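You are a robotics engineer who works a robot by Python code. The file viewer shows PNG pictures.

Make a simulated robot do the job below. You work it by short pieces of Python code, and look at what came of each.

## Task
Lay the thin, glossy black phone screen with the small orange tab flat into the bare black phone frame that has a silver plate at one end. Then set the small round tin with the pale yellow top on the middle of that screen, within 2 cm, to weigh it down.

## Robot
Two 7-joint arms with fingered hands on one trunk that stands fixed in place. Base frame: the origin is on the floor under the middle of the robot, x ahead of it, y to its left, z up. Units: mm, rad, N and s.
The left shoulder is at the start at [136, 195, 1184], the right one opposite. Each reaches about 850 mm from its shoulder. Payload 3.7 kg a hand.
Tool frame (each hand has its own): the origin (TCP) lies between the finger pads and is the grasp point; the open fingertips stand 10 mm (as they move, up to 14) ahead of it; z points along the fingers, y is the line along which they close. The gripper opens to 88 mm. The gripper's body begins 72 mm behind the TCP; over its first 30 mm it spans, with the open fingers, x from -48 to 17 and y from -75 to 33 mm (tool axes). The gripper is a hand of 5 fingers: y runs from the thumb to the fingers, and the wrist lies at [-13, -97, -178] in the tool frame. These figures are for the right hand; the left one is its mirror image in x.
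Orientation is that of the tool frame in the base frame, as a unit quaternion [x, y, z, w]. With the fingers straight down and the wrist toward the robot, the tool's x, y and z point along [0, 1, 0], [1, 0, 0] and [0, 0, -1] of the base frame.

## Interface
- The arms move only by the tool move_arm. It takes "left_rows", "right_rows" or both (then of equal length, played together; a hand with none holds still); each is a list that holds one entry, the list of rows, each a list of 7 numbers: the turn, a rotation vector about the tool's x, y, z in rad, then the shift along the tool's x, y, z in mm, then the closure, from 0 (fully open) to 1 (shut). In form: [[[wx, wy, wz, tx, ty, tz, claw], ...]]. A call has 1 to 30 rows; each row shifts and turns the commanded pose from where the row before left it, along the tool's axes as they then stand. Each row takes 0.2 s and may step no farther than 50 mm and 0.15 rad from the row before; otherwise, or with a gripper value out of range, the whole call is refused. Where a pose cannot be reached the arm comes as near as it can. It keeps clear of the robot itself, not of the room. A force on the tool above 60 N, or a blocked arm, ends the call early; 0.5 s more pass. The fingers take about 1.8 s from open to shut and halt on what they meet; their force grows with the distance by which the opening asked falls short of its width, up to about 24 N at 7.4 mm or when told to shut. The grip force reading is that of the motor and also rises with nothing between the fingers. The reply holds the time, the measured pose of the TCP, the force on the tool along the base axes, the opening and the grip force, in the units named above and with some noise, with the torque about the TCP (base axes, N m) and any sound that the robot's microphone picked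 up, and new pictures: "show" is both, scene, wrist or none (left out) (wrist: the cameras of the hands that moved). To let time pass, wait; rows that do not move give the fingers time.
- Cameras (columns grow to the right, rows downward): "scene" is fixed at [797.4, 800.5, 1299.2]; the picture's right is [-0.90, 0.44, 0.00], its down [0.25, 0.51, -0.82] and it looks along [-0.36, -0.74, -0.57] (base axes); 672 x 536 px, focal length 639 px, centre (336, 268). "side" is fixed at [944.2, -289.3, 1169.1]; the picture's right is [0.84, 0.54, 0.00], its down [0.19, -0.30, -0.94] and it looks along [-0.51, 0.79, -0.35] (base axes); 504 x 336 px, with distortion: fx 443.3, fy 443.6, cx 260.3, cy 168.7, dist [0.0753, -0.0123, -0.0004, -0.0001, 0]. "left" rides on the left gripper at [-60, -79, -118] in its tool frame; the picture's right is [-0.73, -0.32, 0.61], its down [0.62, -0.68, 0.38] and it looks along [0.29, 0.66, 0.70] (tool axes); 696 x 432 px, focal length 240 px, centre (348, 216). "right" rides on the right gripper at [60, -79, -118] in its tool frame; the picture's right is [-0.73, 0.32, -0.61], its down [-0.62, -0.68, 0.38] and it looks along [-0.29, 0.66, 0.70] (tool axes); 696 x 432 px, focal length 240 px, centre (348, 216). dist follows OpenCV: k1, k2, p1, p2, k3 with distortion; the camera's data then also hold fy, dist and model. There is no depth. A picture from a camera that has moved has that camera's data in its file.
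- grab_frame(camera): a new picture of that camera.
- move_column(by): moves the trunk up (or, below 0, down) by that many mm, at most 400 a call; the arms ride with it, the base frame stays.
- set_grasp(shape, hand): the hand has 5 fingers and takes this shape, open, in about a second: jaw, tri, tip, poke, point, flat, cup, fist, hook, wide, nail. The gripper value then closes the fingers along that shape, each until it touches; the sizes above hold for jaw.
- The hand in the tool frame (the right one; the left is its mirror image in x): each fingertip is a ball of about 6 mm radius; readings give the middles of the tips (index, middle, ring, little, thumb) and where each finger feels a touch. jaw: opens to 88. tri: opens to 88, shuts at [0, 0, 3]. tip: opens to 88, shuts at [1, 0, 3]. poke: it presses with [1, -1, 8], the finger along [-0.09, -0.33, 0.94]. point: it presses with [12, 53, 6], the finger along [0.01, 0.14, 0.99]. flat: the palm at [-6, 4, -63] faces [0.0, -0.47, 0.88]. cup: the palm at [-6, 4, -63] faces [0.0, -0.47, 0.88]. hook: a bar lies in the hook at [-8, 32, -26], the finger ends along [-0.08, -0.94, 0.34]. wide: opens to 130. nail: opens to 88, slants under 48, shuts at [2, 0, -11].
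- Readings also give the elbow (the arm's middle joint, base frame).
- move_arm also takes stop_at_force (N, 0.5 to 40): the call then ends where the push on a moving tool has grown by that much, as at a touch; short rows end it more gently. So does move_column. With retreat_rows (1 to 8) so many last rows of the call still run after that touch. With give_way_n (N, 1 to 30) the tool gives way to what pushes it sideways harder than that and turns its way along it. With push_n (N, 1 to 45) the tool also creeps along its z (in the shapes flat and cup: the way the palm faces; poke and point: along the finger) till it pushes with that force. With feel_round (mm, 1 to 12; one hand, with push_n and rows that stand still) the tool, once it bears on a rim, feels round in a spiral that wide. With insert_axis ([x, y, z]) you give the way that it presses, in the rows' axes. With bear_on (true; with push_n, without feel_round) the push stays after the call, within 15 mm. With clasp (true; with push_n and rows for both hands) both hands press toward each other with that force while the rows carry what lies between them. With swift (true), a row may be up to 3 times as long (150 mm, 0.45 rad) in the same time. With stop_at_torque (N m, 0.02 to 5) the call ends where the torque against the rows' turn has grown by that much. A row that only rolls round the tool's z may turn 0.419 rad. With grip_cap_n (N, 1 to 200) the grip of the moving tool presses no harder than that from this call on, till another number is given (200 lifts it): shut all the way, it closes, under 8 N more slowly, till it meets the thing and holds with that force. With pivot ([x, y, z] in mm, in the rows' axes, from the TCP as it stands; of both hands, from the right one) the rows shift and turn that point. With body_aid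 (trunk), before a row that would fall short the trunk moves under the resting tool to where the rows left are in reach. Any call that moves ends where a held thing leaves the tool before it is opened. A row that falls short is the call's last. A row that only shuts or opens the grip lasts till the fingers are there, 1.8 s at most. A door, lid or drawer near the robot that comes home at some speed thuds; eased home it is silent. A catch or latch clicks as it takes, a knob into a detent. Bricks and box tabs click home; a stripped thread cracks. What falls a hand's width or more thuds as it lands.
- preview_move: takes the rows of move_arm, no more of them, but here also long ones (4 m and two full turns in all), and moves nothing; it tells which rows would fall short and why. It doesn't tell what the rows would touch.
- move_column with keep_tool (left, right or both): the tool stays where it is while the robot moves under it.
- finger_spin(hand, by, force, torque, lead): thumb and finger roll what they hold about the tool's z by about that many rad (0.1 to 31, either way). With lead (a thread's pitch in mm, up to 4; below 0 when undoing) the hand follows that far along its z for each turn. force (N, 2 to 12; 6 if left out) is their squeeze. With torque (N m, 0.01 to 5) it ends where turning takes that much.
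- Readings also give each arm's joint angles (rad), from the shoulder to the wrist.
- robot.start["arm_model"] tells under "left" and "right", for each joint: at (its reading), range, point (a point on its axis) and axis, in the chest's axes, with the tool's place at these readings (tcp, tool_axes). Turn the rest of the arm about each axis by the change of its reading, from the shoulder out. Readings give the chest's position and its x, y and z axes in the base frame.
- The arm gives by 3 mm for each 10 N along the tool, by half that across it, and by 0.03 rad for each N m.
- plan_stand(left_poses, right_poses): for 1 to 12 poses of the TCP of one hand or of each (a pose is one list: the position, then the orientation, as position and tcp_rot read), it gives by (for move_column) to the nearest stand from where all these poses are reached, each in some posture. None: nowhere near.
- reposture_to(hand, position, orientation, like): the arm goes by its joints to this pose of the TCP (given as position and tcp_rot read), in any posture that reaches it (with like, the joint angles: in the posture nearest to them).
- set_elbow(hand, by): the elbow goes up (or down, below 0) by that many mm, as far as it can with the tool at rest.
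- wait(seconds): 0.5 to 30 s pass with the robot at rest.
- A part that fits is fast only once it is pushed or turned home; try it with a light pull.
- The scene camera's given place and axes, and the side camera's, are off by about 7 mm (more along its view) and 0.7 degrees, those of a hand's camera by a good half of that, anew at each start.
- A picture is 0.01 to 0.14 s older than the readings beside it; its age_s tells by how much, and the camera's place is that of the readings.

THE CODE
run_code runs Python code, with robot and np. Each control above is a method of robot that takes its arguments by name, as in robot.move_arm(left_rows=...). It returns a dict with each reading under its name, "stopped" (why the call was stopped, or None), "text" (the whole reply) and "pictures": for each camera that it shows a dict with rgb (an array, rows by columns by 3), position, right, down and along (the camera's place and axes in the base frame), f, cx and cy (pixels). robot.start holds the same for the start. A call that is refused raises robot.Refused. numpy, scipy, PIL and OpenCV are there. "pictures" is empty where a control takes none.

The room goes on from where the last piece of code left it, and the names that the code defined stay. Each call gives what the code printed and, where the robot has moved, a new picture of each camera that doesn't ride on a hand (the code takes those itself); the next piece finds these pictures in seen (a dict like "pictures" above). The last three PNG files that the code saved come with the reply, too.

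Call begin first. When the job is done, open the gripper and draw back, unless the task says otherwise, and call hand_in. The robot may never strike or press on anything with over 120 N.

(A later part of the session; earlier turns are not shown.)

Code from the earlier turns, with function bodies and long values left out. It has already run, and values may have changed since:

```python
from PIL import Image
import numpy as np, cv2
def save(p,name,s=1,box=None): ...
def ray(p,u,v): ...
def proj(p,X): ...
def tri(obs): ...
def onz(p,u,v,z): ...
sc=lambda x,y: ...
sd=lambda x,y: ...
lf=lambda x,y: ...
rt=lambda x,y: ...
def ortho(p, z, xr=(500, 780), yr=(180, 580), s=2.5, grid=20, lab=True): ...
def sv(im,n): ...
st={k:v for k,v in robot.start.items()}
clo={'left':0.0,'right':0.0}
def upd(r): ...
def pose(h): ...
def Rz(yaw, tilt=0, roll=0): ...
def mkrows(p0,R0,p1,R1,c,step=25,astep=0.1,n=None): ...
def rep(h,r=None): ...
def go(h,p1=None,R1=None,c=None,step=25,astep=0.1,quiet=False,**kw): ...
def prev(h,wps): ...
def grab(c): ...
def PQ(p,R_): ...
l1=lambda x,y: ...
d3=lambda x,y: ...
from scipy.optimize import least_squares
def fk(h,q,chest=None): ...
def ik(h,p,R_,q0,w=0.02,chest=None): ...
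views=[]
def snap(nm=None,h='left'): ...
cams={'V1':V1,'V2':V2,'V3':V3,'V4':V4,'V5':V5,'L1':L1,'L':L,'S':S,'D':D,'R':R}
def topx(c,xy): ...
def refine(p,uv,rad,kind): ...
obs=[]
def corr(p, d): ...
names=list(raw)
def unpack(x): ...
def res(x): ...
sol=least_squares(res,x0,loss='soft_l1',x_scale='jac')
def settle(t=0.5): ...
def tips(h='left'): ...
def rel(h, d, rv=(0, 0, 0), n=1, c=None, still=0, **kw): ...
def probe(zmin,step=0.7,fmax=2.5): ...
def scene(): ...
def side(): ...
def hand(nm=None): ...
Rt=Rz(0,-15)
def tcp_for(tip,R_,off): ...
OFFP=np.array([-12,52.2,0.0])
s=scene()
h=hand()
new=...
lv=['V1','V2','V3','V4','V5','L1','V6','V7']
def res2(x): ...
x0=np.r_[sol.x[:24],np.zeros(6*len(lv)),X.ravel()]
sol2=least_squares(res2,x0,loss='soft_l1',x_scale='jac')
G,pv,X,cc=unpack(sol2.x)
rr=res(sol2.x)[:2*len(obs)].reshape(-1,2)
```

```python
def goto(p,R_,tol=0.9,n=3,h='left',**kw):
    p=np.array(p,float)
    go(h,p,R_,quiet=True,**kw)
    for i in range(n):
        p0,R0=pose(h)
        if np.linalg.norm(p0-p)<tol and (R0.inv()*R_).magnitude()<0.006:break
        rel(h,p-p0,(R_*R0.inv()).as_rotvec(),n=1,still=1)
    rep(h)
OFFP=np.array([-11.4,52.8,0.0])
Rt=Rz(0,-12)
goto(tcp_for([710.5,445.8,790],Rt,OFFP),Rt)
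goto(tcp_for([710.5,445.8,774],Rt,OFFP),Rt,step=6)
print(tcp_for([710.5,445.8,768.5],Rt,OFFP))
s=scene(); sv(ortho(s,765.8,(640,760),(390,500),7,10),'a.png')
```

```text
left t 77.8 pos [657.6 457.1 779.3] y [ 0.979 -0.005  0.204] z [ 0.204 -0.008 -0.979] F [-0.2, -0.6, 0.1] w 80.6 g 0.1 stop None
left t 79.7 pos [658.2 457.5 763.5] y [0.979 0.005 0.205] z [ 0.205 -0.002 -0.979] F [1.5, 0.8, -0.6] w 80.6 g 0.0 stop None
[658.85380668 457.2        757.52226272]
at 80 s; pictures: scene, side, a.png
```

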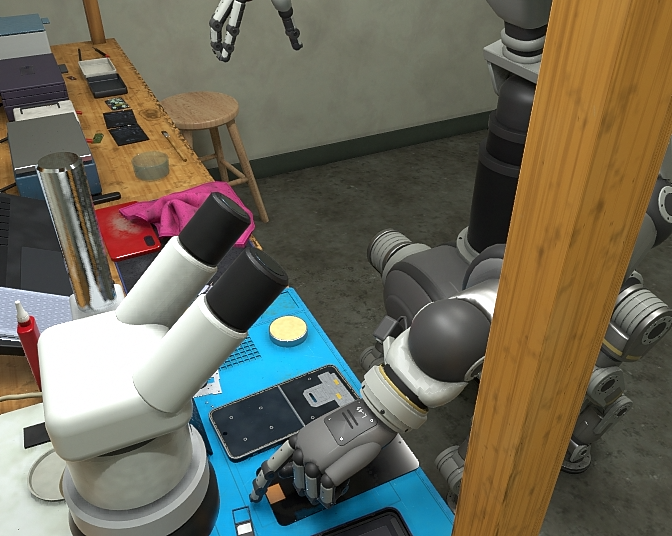

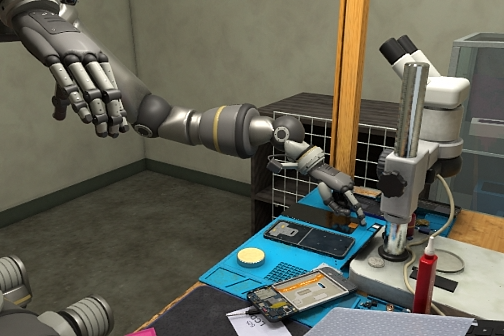

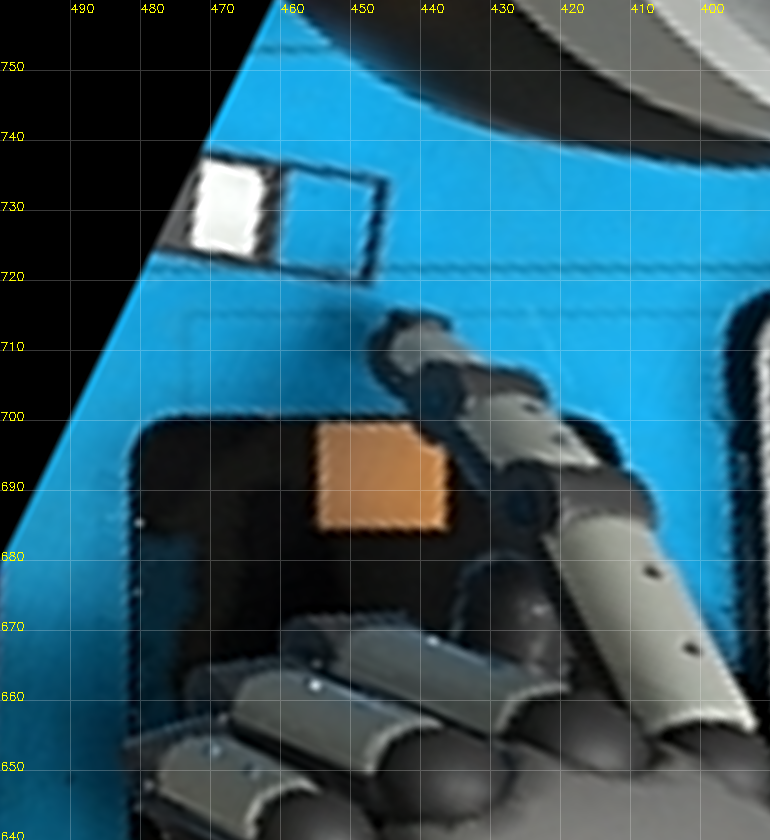

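```python
probe(754,step=1.2,fmax=1.2)
for i in range(3):
    r=rel('left',[-6,0,0],n=3,still=2); rep('left'); print(st['left_mean force'],st.get('left_touch'))
s=scene();h=hand()
sv(np.hstack([ortho(s,765.8,(480,730),(380,510),4,10),ortho(h,765.8,(480,730),(380,510),4,10)]),'a.png')
```

```text
[658.4 456.8 762.3] [-0.02, -0.1, -0.61] [709.9 445.9 773.4] [-11.1, 52.6, -0.3] 
[660.3 457.  760.5] [0.33, -0.23, -0.04] [711.8 446.1 771.6] [-11.1, 52.6, -0.3] 
[659.3 457.1 758.8] [-0.06, -0.18, -0.2] [710.8 446.2 769.9] [-11.1, 52.6, -0.3] 
[659.6 456.2 757.9] [0.34, -0.16, -0.05] [711.1 445.3 769. ] [-11.1, 52.6, -0.3] 
[659.1 457.8 755.7] [-0.46, -0.38, 0.79] [710.6 446.9 766.8] [-11.1, 52.6, -0.3] [[-11.6, 51.5, 5.4], None, None, None, None]
[658.7 458.1 755.2] [-0.67, 0.6, 1.49] [710.6 446.2 765.9] [-12.1, 52.9, 0.4] [[-11.9, 52.3, 3.6], None, None, None, None]
left t 86.5 pos [653.1 457.2 756.7] y [0.978 0.003 0.207] z [ 0.207 -0.004 -0.978] F [1.1, -0.5, 1.1] w 0.0 g 0.1 stop None
[0.65, -0.7, 1.24] [[-11.3, 51.8, 3.7], None, None, None, None]
left t 87.6 pos [646.7 458.8 756.3] y [0.978 0.003 0.207] z [ 0.207 -0.004 -0.978] F [0.9, -0.4, 0.9] w 80.6 g 0.0 stop None
[0.68, -0.18, 1.83] [[-11.8, 50.5, 4.3], None, None, None, None]
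left t 88.9 pos [640.5 456.3 757.6] y [0.978 0.003 0.208] z [ 0.208 -0.005 -0.978] F [1.3, 0.1, 1.5] w 0.0 g 0.0 stop None
[0.76, 0.24, 2.02] [[-10.0, 50.8, 3.7], None, None, None, None]
at 89 s; pictures: scene, side, a.png
```

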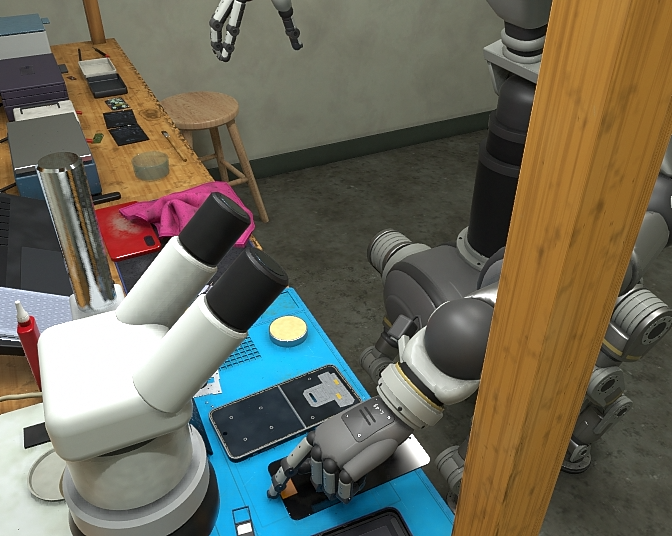

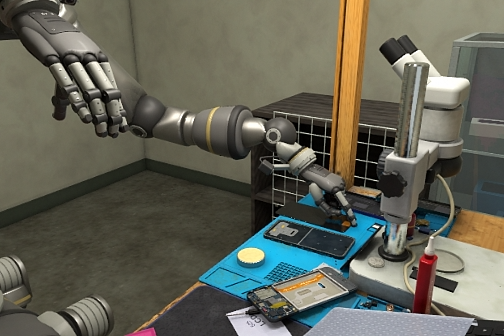

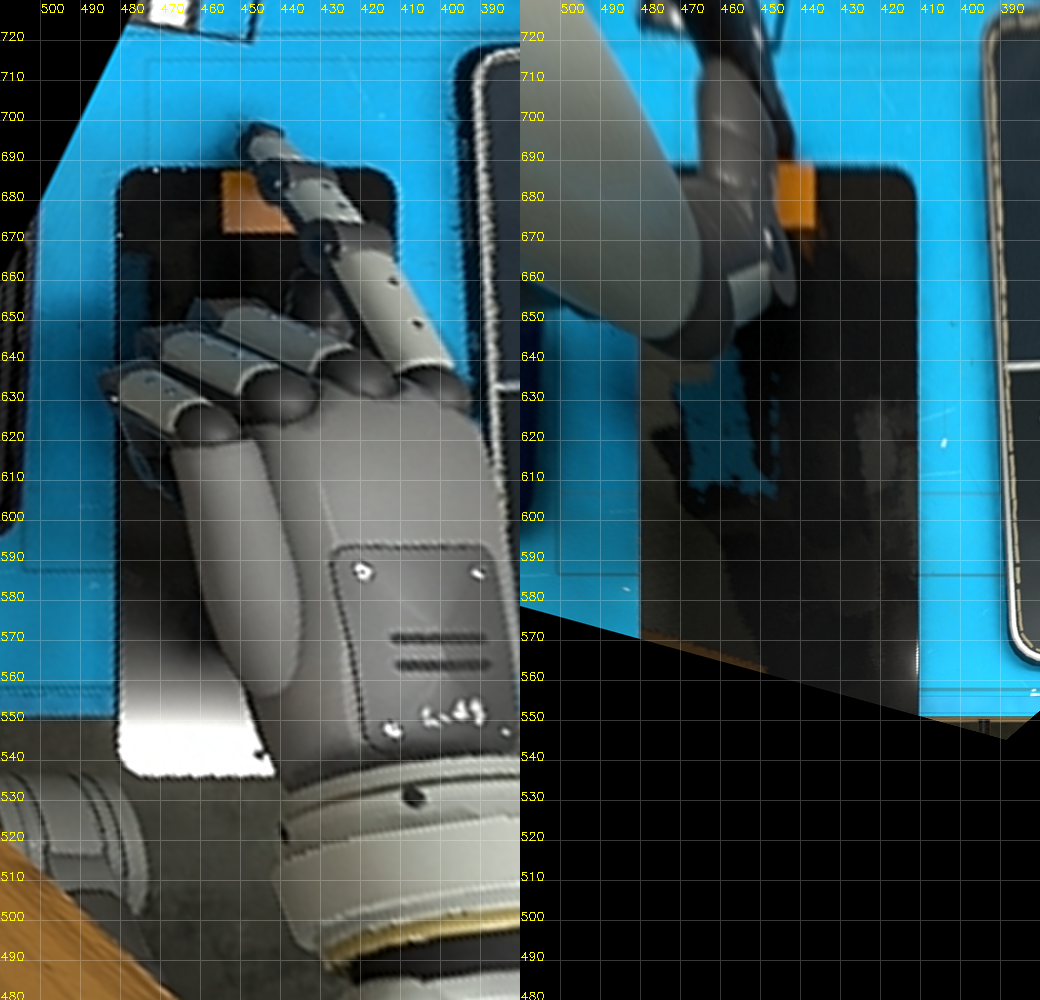

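```python
for i in range(2):
    r=rel('left',[-7.5,0,0],n=3,still=2); rep('left'); print(st['left_mean force'],st.get('left_touch'))
rel('left',[3,0,3],n=1); rel('left',[0,0,60],n=4); rep('left')
s=scene();h=hand()
sv(np.hstack([ortho(s,765.8,(480,730),(380,510),4,10),ortho(h,765.8,(480,730),(380,510),4,10)]),'a.png')
```

```text
left t 90.1 pos [633.9 456.7 757.8] y [0.978 0.003 0.207] z [ 0.207 -0.004 -0.978] F [0.2, -0.4, 1.6] w 81.1 g 0.0 stop None
[0.63, 0.11, 1.26] [[-11.6, 50.9, 4.3], None, None, None, None]
left t 91.2 pos [625.4 456.  757.3] y [0.978 0.003 0.207] z [ 0.207 -0.004 -0.978] F [0.6, 0.7, 1.5] w 0.0 g 0.1 stop None
[0.49, 0.03, 0.94] [[-11.6, 50.8, 4.1], None, None, None, None]
left t 93.1 pos [629.6 458.9 819. ] y [0.979 0.005 0.205] z [ 0.205 -0.002 -0.979] F [0.0, -0.1, 0.3] w 80.3 g 0.1 stop None
at 93 s; pictures: scene, side, a.png
```

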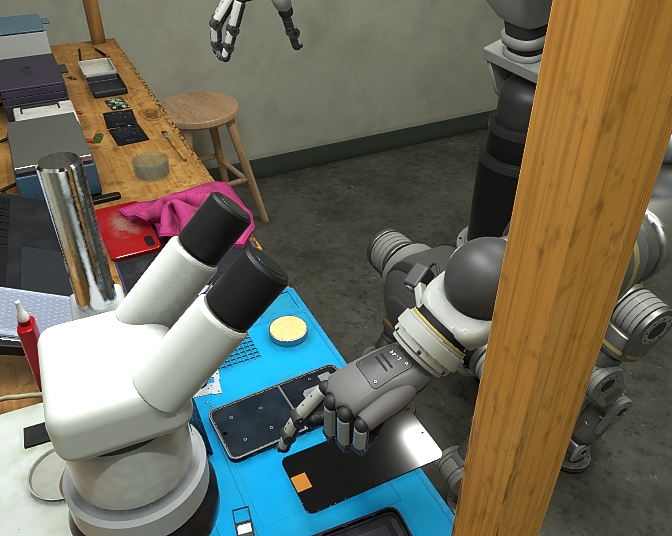

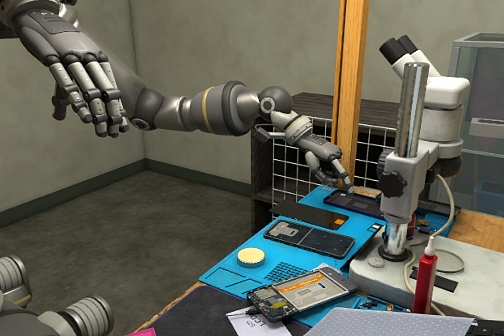

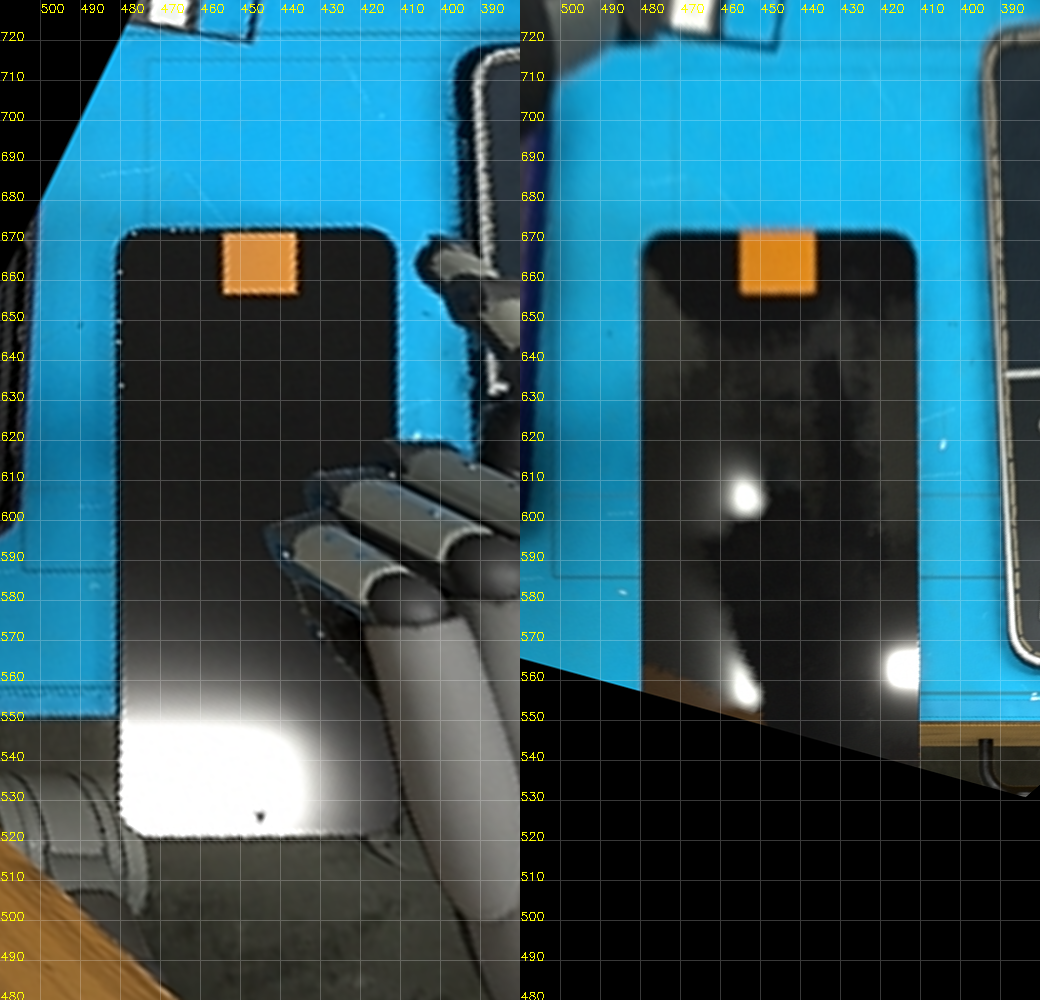

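```python
go('left',[520,400,880],Rz(0))
Rr=Rz(30,0,0)
prev('right',[([610,-10,1010],Rr)])
go('right',[610,-10,1010],Rr)
ims=[]
for sh in('jaw','tri','nail','wide'):
    upd(robot.set_grasp(shape=sh,hand='right'))
    c=1-69/(130 if sh=='wide' else 88)
    rel('right',[0,0,0],c=c,still=4)
    print(sh,st['right_width'],st['right_fingertips'])
    d=side(); u,v=proj(d,pose('right')[0])[0]; u=int(u);v=int(v)
    im=Image.fromarray(d['rgb']).crop((u-75,v-110,u+85,v+30)).resize((640,560),Image.LANCZOS); ims.append(np.array(im))
sv(np.vstack([np.hstack(ims[:2]),np.hstack(ims[2:])]),'a.png')
```

```text
left t 94.9 pos [519.8 400.2 879.8] y [ 1.    -0.006  0.001] z [ 0.001 -0.001 -1.   ] F [-0.9, 0.4, -0.1] w 80.3 g 0.1 stop None
every row is in reach
right fingertips at the last pose, as now bent (base frame): [[649.0, 19.0, 1009.0], [657.0, 7.0, 1008.0], [664.0, -5.0, 1011.0], [669.0, -17.0, 1027.0], [566.0, -35.0, 1010.0]]
right t 96.6 pos [ 609.7   -9.8 1010.1] y [ 0.866  0.5   -0.004] z [-0.004 -0.002 -1.   ] F [-0.3, 0.0, -0.1] w 87.6 g 0.0 stop None
jaw 68.9 [[4.9, 41.5, 2.4], [-8.9, 39.3, 3.2], [-22.8, 41.4, -0.1], [-35.7, 39.2, -10.7], [0.5, -42.2, 2.5]]
tri 69.1 [[7.0, 40.5, 3.6], [-8.4, 41.2, 3.2], [-21.0, -5.9, -45.2], [-31.0, -6.8, -51.8], [0.3, -41.1, 1.0]]
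nail 69.2 [[-0.1, 40.3, 0.4], [-7.5, -2.3, -39.2], [-21.0, -5.9, -45.2], [-31.0, -6.8, -51.8], [-0.5, -41.1, 1.2]]
wide 71.2 [[4.4, 40.8, 4.3], [-8.6, 39.4, 3.9], [-23.1, 40.9, 0.5], [-35.8, 40.5, -13.6], [0.5, -41.8, 2.9]]
at 108 s; pictures: scene, side, a.png
```

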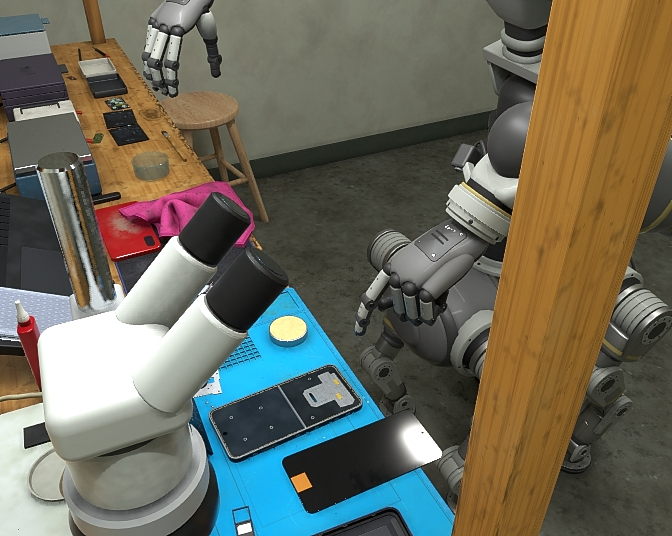

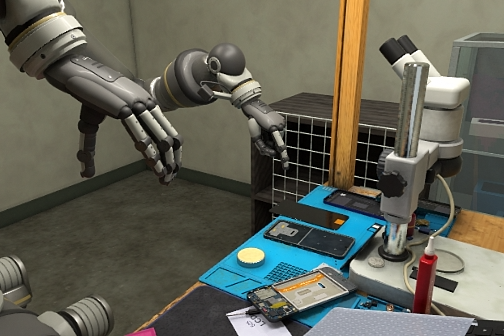

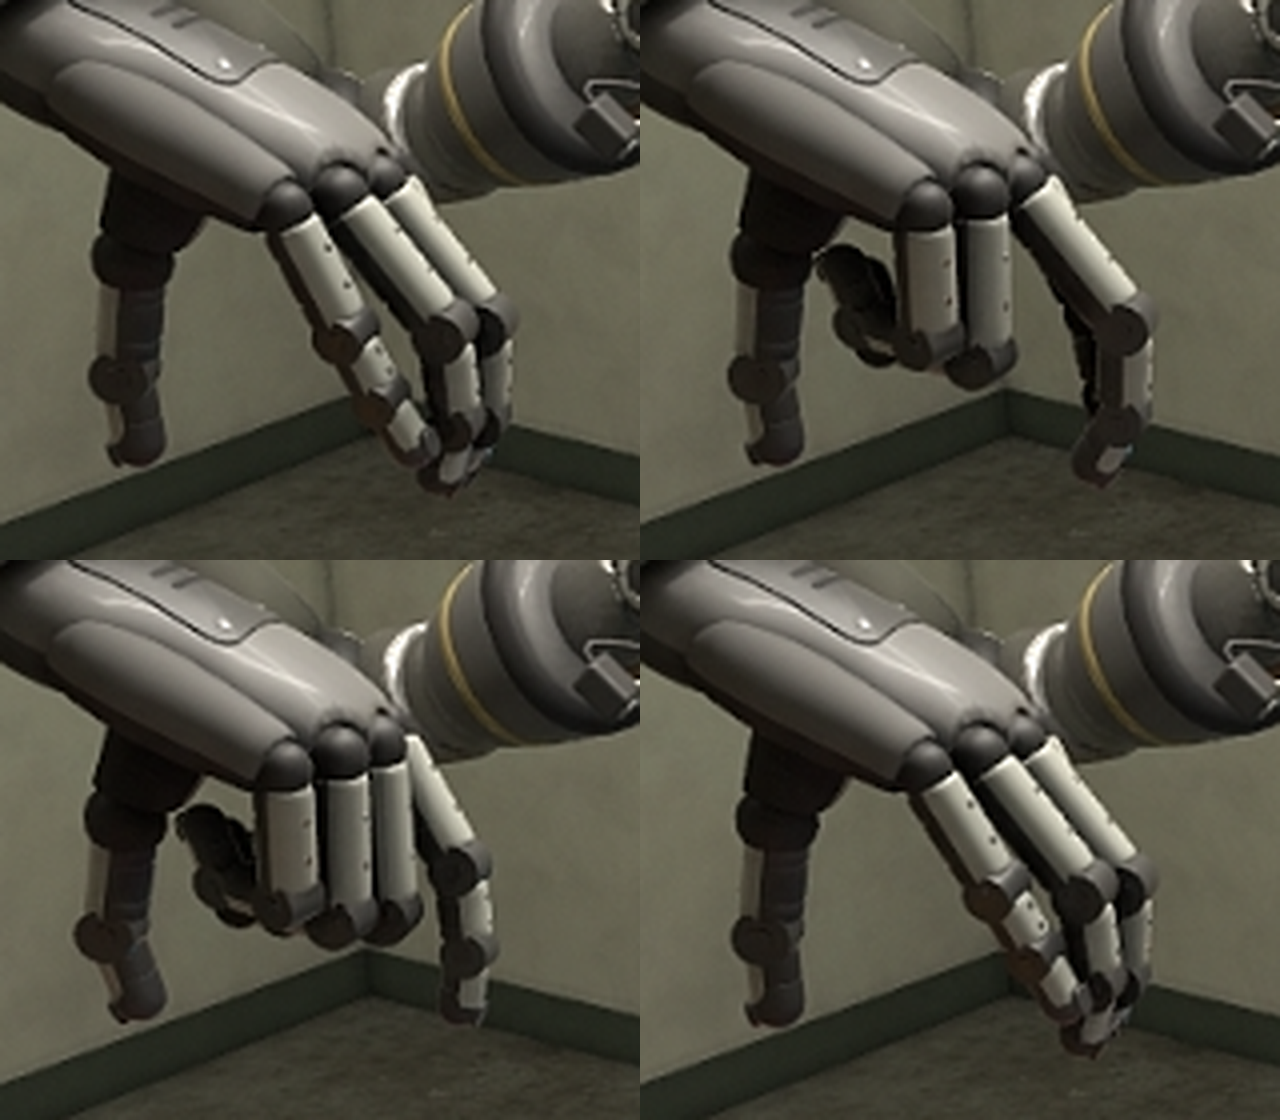

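```python
upd(robot.set_grasp(shape='jaw',hand='right')); clo['right']=0
go('right',[520,-40,1044],Rz(0))
def plane(p,a,b):
    o,d1=ray(p,*a);_,d2=ray(p,*b);n=np.cross(d1,d2);return n/np.linalg.norm(n),o
n1,o1=plane(cc['D'],(273,112),(385,127));n2,o2=plane(cc['V2'],(195,175),(302,38))
for x in(300,450,600):
    print('mesh top edge',x,np.linalg.solve(np.array([n1[1:],n2[1:]]),[n1@o1-n1[0]*x,n2@o2-n2[0]*x]).round(0))
goto(tcp_for([682,445.3,795],Rt,OFFP),Rt)
goto(tcp_for([682,445.3,772],Rt,OFFP),Rt,step=6)
probe(754,step=1.2,fmax=1.2)
for i in range(3):
    r=rel('left',[-8,0,0],n=4,still=2); rep('left'); print(st['left_mean force'],st.get('left_touch'))
s=scene();h=hand()
sv(np.hstack([ortho(s,765.8,(480,730),(380,510),4,10),ortho(h,765.8,(480,730),(380,510),4,10)]),'a.png')
```

```text
right t 110.6 pos [ 519.3  -40.1 1042.7] y [1.    0.003 0.004] z [ 0.004 -0.001 -1.   ] F [0.2, -1.1, 0.8] w 82.7 g 0.1 stop None
mesh top edge 300 [1141.  776.]
mesh top edge 450 [1147.  775.]
mesh top edge 600 [1152.  774.]
left t 114.1 pos [630.  457.1 784.2] y [0.977 0.006 0.214] z [ 0.214 -0.002 -0.977] F [-0.9, 0.3, -0.4] w 80.3 g 0.1 stop None
left t 117.3 pos [630.3 457.7 761.7] y [0.977 0.003 0.214] z [ 0.214 -0.003 -0.977] F [-0.2, -0.4, -0.1] w 80.3 g 0.1 stop None
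[629.4 456.1 760.3] [0.09, 0.23, -0.11] [680.7 444.1 771.5] [-12.3, 52.4, 0.0] 
[629.7 457.9 759.3] [0.2, -0.13, 0.35] [681.  445.9 770.5] [-12.3, 52.4, 0.0] 
[629.9 457.6 758.2] [0.0, -0.33, -0.23] [681.2 445.6 769.4] [-12.3, 52.4, 0.0] 
[630.6 457.2 757.5] [-0.23, -0.29, 0.06] [681.9 445.2 768.7] [-12.3, 52.4, 0.0] 
[629.6 458.  754.9] [0.03, -0.19, 1.09] [680.9 445.9 766.1] [-12.3, 52.4, 0.0] [[-11.9, 52.0, 4.1], None, None, None, None]
[629.8 458.6 755.8] [-0.35, -0.08, 2.51] [682.8 447.3 768.6] [-11.5, 54.5, -1.0] [[-11.9, 52.4, 3.1], None, None, None, None]
left t 124.6 pos [624.  458.7 754.9] y [0.976 0.006 0.216] z [ 0.216 -0.002 -0.976] F [1.4, -0.1, 3.2] w 0.0 g 0.1 stop None
[1.85, -0.27, 2.68] [[-11.9, 52.5, 3.0], None, None, None, None]
left t 125.9 pos [613.3 457.2 755.2] y [0.976 0.006 0.219] z [ 0.219 -0.002 -0.976] F [1.4, 0.2, 3.7] w 80.5 g 0.1 stop None
[1.58, 0.17, 3.83] [[-10.4, 50.9, 4.3], None, None, None, None]
left t 127.2 pos [606.7 457.7 756.6] y [0.976 0.006 0.219] z [ 0.219 -0.002 -0.976] F [2.0, 0.5, 2.9] w 0.3 g 0.0 stop None
[1.77, -0.51, 3.25] [[-12.2, 51.1, 4.5], None, None, None, None]
at 127 s; pictures: scene, side, a.png
```

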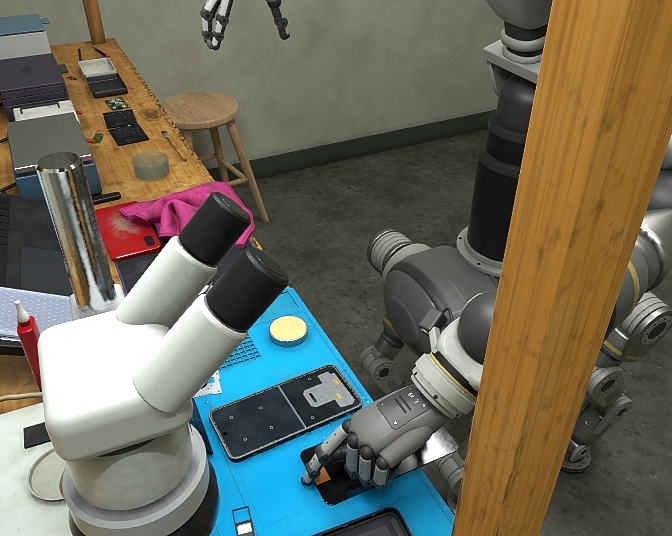

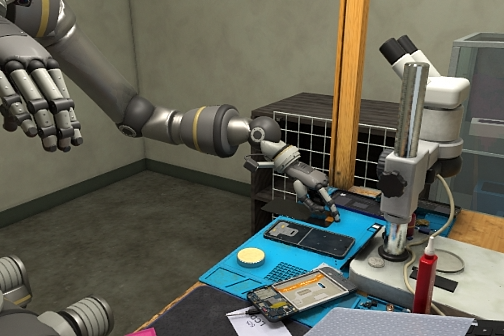

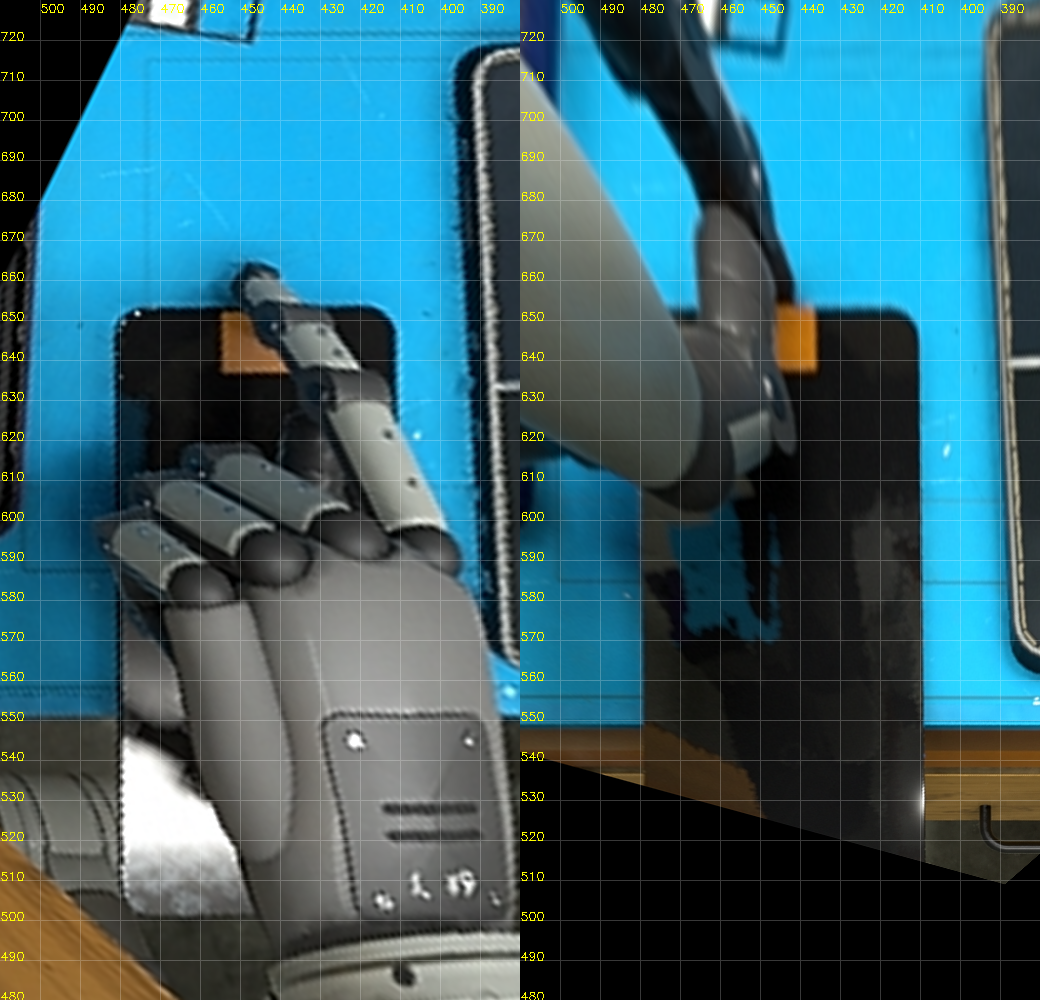

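```python
for i in range(2):
    r=rel('left',[-5,0,0],n=3,still=2); rep('left'); print(st['left_mean force'])
rel('left',[3,0,3],n=1); rel('left',[0,0,80],n=5); rep('left')
go('left',[520,400,880],Rz(0))
upd(robot.set_grasp(shape='tri',hand='left')); clo['left']=0; rel('left',[0,0,0],still=2); print(st['left_fingertips'],st['left_width'])
s=scene();h=hand()
sv(np.hstack([ortho(s,765.8,(470,690),(380,510),4.5,10),ortho(h,765.8,(470,690),(380,510),4.5,10)]),'a.png')
prev('left',[([500,430,860],Rz(-45)),([500,440,830],Rz(-90)),([533,445,790],Rz(-90)),([533,445,765],Rz(-90))])
```

```text
left t 128.7 pos [601.5 457.4 755.4] y [0.976 0.006 0.219] z [ 0.219 -0.002 -0.976] F [2.3, -1.4, 3.0] w 80.5 g 0.1 stop None
[1.58, -0.11, 3.27]
left t 129.8 pos [595.8 457.5 757. ] y [0.976 0.006 0.219] z [ 0.219 -0.002 -0.976] F [0.7, 0.6, 1.9] w 80.5 g 0.2 stop None
[1.2, 0.41, 3.34]
left t 131.9 pos [598.8 459.  838.3] y [0.977 0.003 0.212] z [ 0.212 -0.001 -0.977] F [0.3, 0.9, -0.6] w 0.0 g 0.1 stop None
left t 133.4 pos [519.6 398.7 878.8] y [1.    0.    0.001] z [ 0.001 -0.001 -1.   ] F [0.3, -0.9, 0.2] w 0.0 g 0.1 stop None
[[-7.2, 48.3, 3.3], [8.0, 50.2, 4.2], [21.1, -6.0, -46.0], [29.9, -7.1, -51.6], [0.1, -49.6, 0.8]] 87.5
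every row is in reach
left fingertips at the last pose, as now bent (base frame): [[526.0, 397.0, 763.0], [541.0, 396.0, 762.0], [554.0, 452.0, 812.0], [563.0, 453.0, 818.0], [533.0, 496.0, 765.0]]
at 135 s; pictures: scene, side, a.png
```

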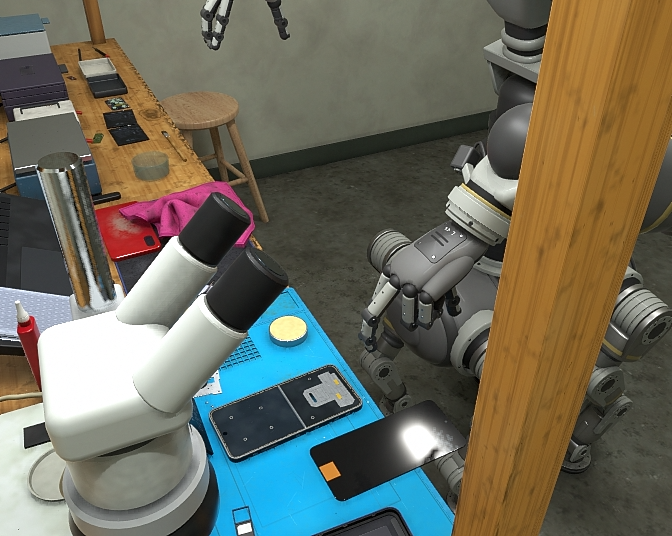

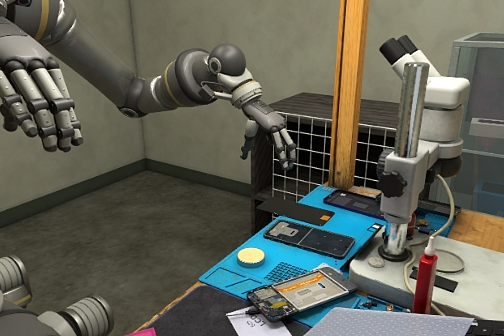

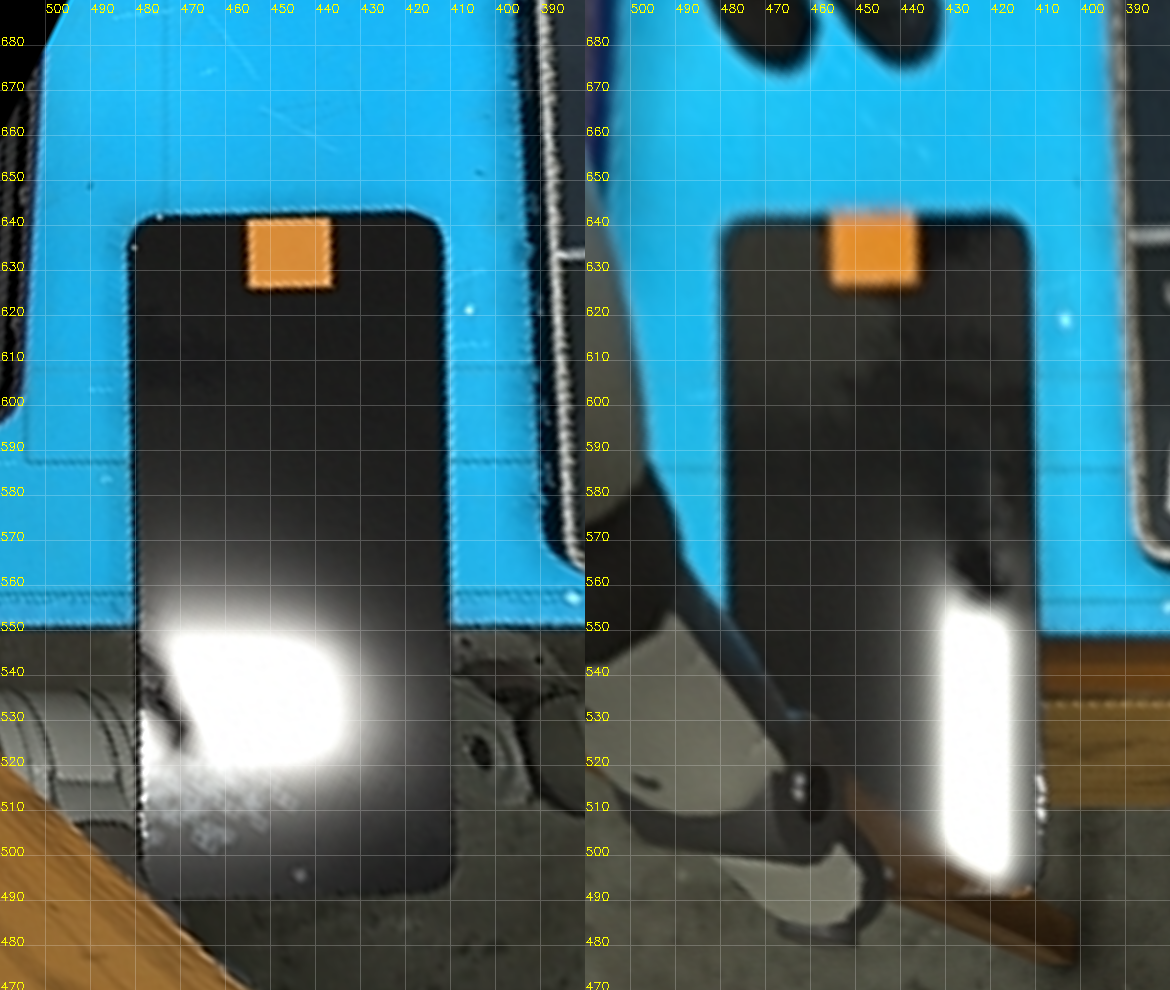

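```python
go('left',[490,420,860],Rz(-45))
go('left',[490,435,840],Rz(-89))
print(st['left_joint angles'],st['left_elbow'],fk('left',st['left_joint angles'])[2][5].round(0))
T=[]
for w in(74,66,72,68,73,67,71,65):
    rel('left',[0,0,0],c=1-w/88,still=2); T.append(st['left_fingertips']); print(st['left_width'],T[-1][0],T[-1][1],T[-1][4])
print(np.mean(T,0).round(1))
rel('left',[0,0,0],c=0,still=2)
h=hand(); save(h,'a.png',2)
print(st['text'])
```

```text
left t 137.1 pos [489.3 420.5 862.3] y [ 0.709 -0.705  0.003] z [ 0.003 -0.001 -1.   ] F [-0.2, 0.3, 0.4] w 87.5 g 0.0 stop None
left t 139.1 pos [490.2 435.8 838.3] y [ 0.012 -1.    -0.004] z [-0.004  0.004 -1.   ] F [0.1, -0.3, 0.3] w 87.5 g 0.0 stop None
[0.487, 0.988, -0.037, 1.408, 1.62, -1.696, -1.602] [196.9, 470.1, 1007.0] [ 502.  532. 1016.]
75.6 [-6.5, 41.5, 3.7] [8.7, 43.2, 5.1] [1.5, -43.0, 2.6]
64.8 [-7.4, 39.2, 3.4] [8.2, 38.9, 2.7] [0.0, -40.7, 2.0]
70.0 [-6.9, 41.8, 2.3] [7.9, 41.6, 3.0] [0.7, -42.7, 2.5]
67.9 [-7.5, 39.8, 3.2] [7.7, 39.9, 2.9] [-0.2, -39.7, 2.9]
73.4 [-6.8, 43.0, 2.9] [8.5, 41.9, 2.7] [-0.7, -44.5, 3.5]
65.8 [-7.2, 38.5, 3.5] [8.0, 39.3, 3.7] [0.1, -39.5, 2.8]
70.1 [-8.0, 41.2, 2.6] [8.0, 42.3, 3.3] [0.3, -41.9, 1.1]
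66.8 [-7.1, 39.2, 2.8] [7.5, 38.5, 2.5] [-0.5, -38.3, 2.9]
[[ -7.2  40.5   3.1]
 [  8.1  40.7   3.2]
 [ 21.1  -6.  -46.4]
 [ 30.6  -7.  -51.6]
 [  0.2 -41.3   2.5]]
time: 153.7
left_position: [490.2, 435.7, 838.3]
left_tcp_rot: [1.0, 0.009, -0.002, -0.003]
left_ft_force: [-0.8, -0.2, -0.3]
left_mean force: [-0.02, -0.02, -0.02]
left_wrist_torque: [0.0, -0.02, 0.02]
left_width: 79.9
left_grasp_force: 0.1
left_shape: tri
left_fingertips: [[-7.1, 49.7, 1.5], [8.3, 48.6, 2.8], [21.0, -5.9, -47.1], [30.2, -6.8, -51.5], [0.8, -49.8, 0.4]]
left_joint angles: [0.487, 0.988, -0.037, 1.41, 1.618, -1.695, -1.6]
left_elbow: [196.9, 470.1, 1007.0]
right_position: [519.4, -40.2, 1042.8]
right_tcp_rot: [0.706, 0.708, 0.001, 0.002]
right_ft_force: [0.4, 0.0, 0.5]
right_mean force: [0.05, 0.04, -0.07]
right_wrist_torque: [0.0, 0.0, 0.01]
right_width: 82.7
right_grasp_force: 0.1
right_shape: jaw
right_fingertips: [[5.2, 49.7, 1.8], [-8.6, 50.1, 3.3], [-23.0, 50.3, -0.3], [-36.0, 46.6, -16.0], [0.4, -50.2, 0.6]]
right_joint angles: [1.765, 0.592, -1.346, 2.281, -2.182, 1.784, -1.593]
right_elbow: [431.0, -355.1, 1163.4]
left joints allow a turn about the tool's z of: [1.745, -5.934]
trunk travel left (down, up): [-204.0, 211.0]
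chest position: [115.1, -0.0, 1190.0]
chest axes: [[0.9583, 0.0, -0.2857], [0.0, 1.0, 0.0], [0.2857, 0.0, 0.9583]]
at 154 s; pictures: scene, side, a.png
```

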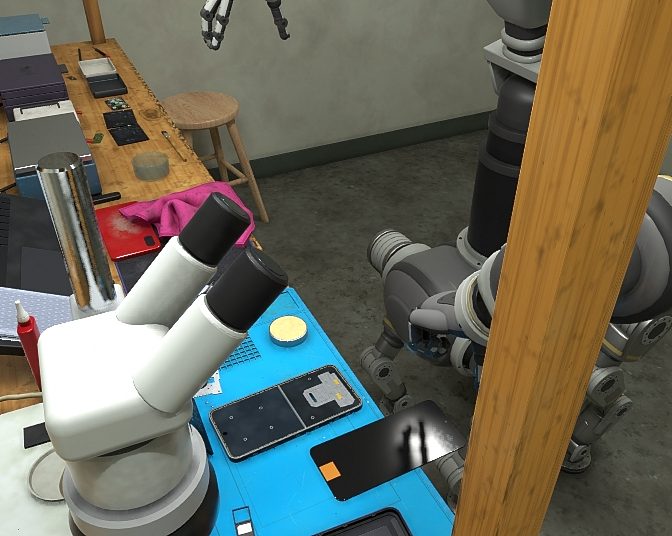

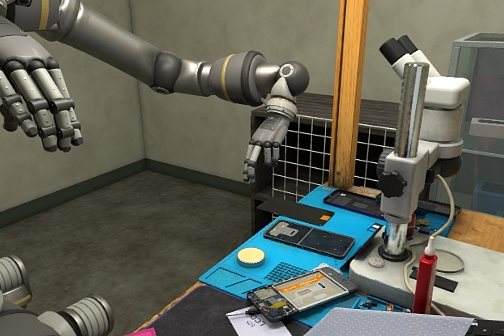

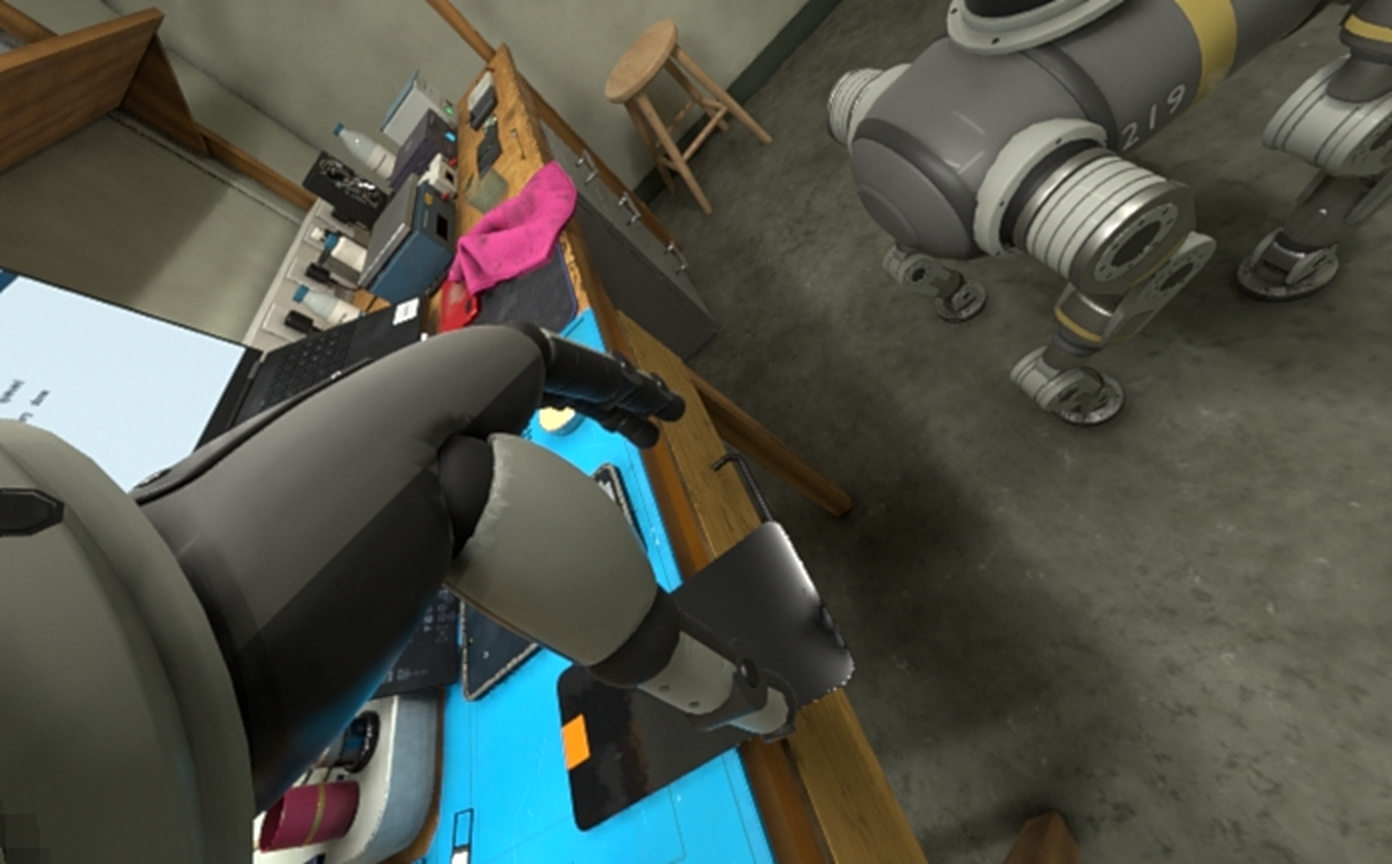

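```python
def tcpc(c,yaw,z,off=33): 
    R_=Rz(yaw); p=np.array([c[0],c[1],z])-off*R_.apply([1,0,0]); return p,R_
path=[([534,444,790],Rz(-89)),([534,444,766],Rz(-89)),([534,444,795],Rz(-89)),tcpc((600,430),-89,795)]
for k in range(1,9):
    f=k/8; path.append(tcpc((600+f*30,430-f*60),-89+f*182,797))
path+= [tcpc((642,355),93,790),tcpc((642,355),93,776)]
prev('left',path)
goto([534,444,800],Rz(-88.9),step=10,stop_at_force=5)
print(st['left_elbow'],fk('left',st['left_joint angles'])[2][5].round(0))
h=hand(); save(h,'a.png',2); save(side(),'b.png',4,(180,50,420,260))
```

```text
every row is in reach
left fingertips at the last pose, as now bent (base frame): [[680.0, 406.0, 775.0], [665.0, 404.0, 774.0], [654.0, 349.0, 824.0], [644.0, 347.0, 829.0], [677.0, 306.0, 776.0]]
left t 160.4 pos [533.1 442.9 800.6] y [ 0.024 -1.     0.002] z [ 0.002 -0.002 -1.   ] F [0.6, -0.6, -0.4] w 79.9 g 0.1 stop None
[250.7, 448.7, 998.1] [543. 539. 977.]
at 161 s; pictures: scene, side, a.png, b.png
```

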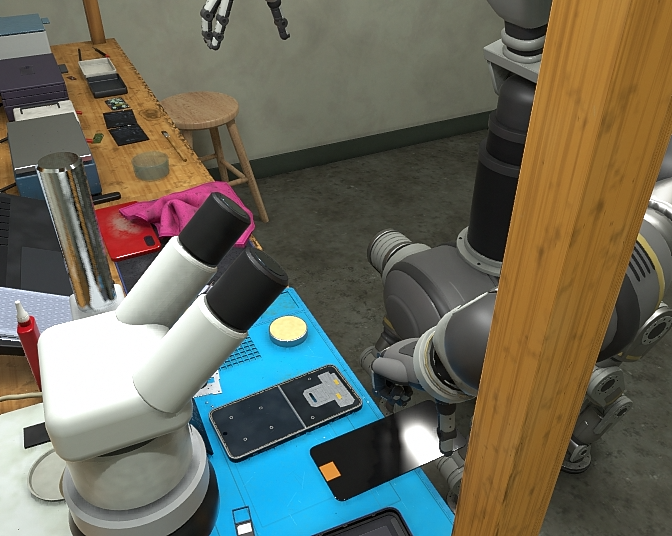

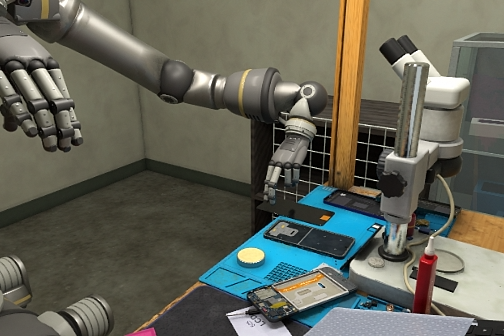

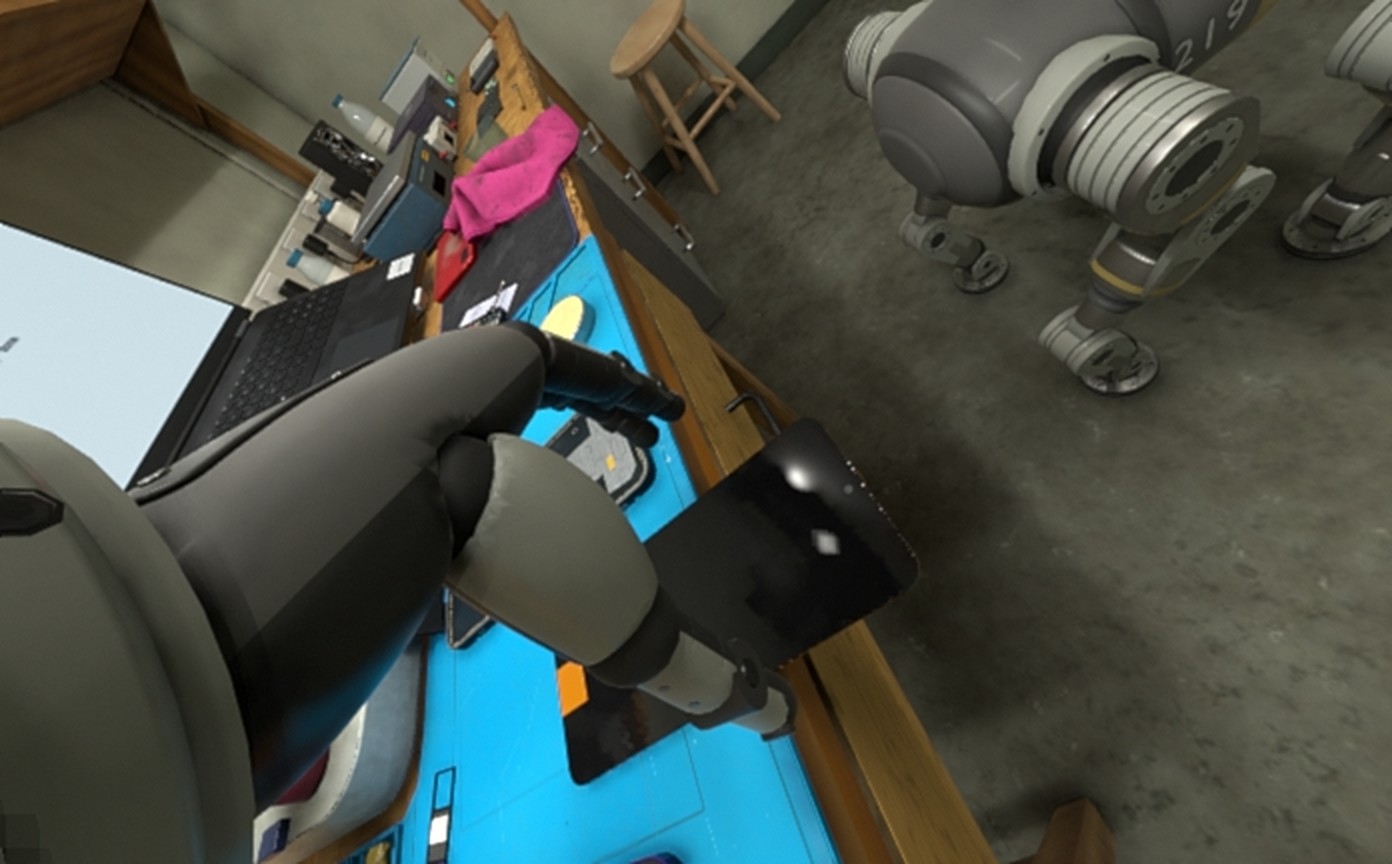

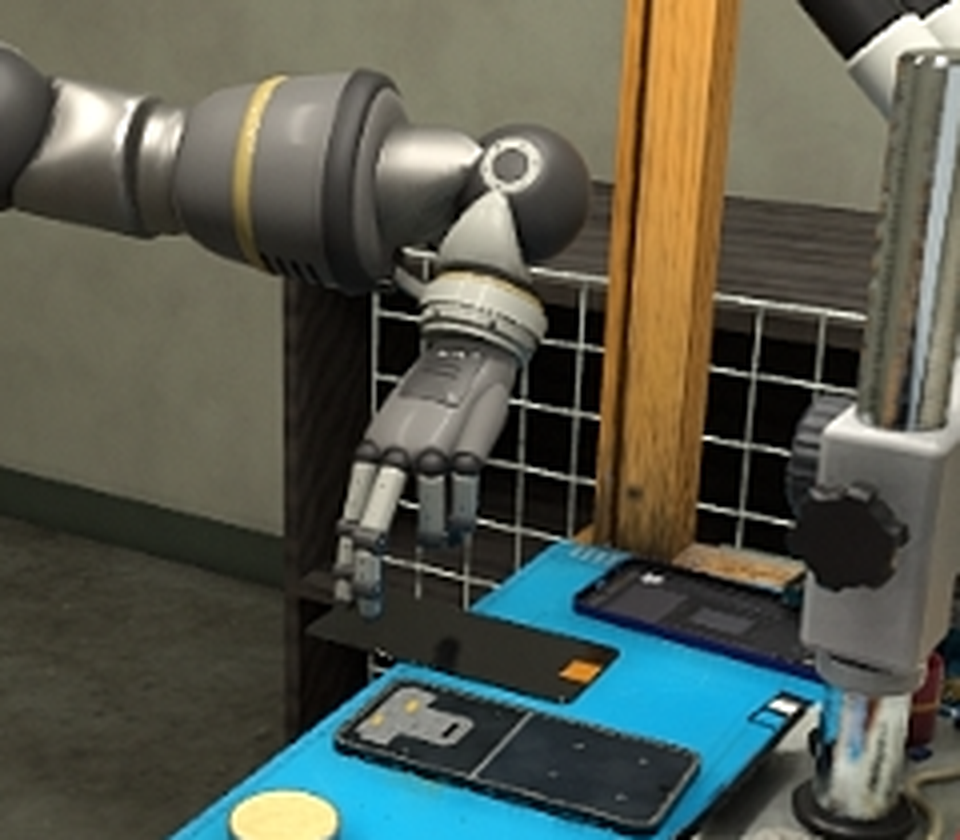

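```python
goto([534,444,779],Rz(-88.9),step=6,stop_at_force=3)
rel('left',[0,0,0],still=3); print(st['left_width'],tips())
s=scene();h=hand()
sv(np.hstack([ortho(s,765.5,(470,660),(380,510),4.5,10),ortho(h,765.5,(470,660),(380,510),4.5,10)]),'a.png')
im=np.array(Image.fromarray(h['rgb']).resize((1392,864),Image.LANCZOS))
for t in tips()[[0,1,4]]:
    u,v=proj(h,t)[0]*2; cv2.circle(im,(int(u),int(v)),3,(255,0,0),-1)
sv(im,'b.png')
```

```text
left t 166.2 pos [534.5 443.5 779. ] y [ 0.016 -1.     0.   ] z [ 0.004  0.    -1.   ] F [0.2, -0.3, 0.0] w 79.9 g 0.1 stop None
79.9 [[528.2 393.6 777.4]
 [543.6 394.9 776.1]
 [555.2 449.6 826.1]
 [564.4 450.7 830.5]
 [534.5 493.2 778.5]]
at 167 s; pictures: scene, side, a.png, b.png
```

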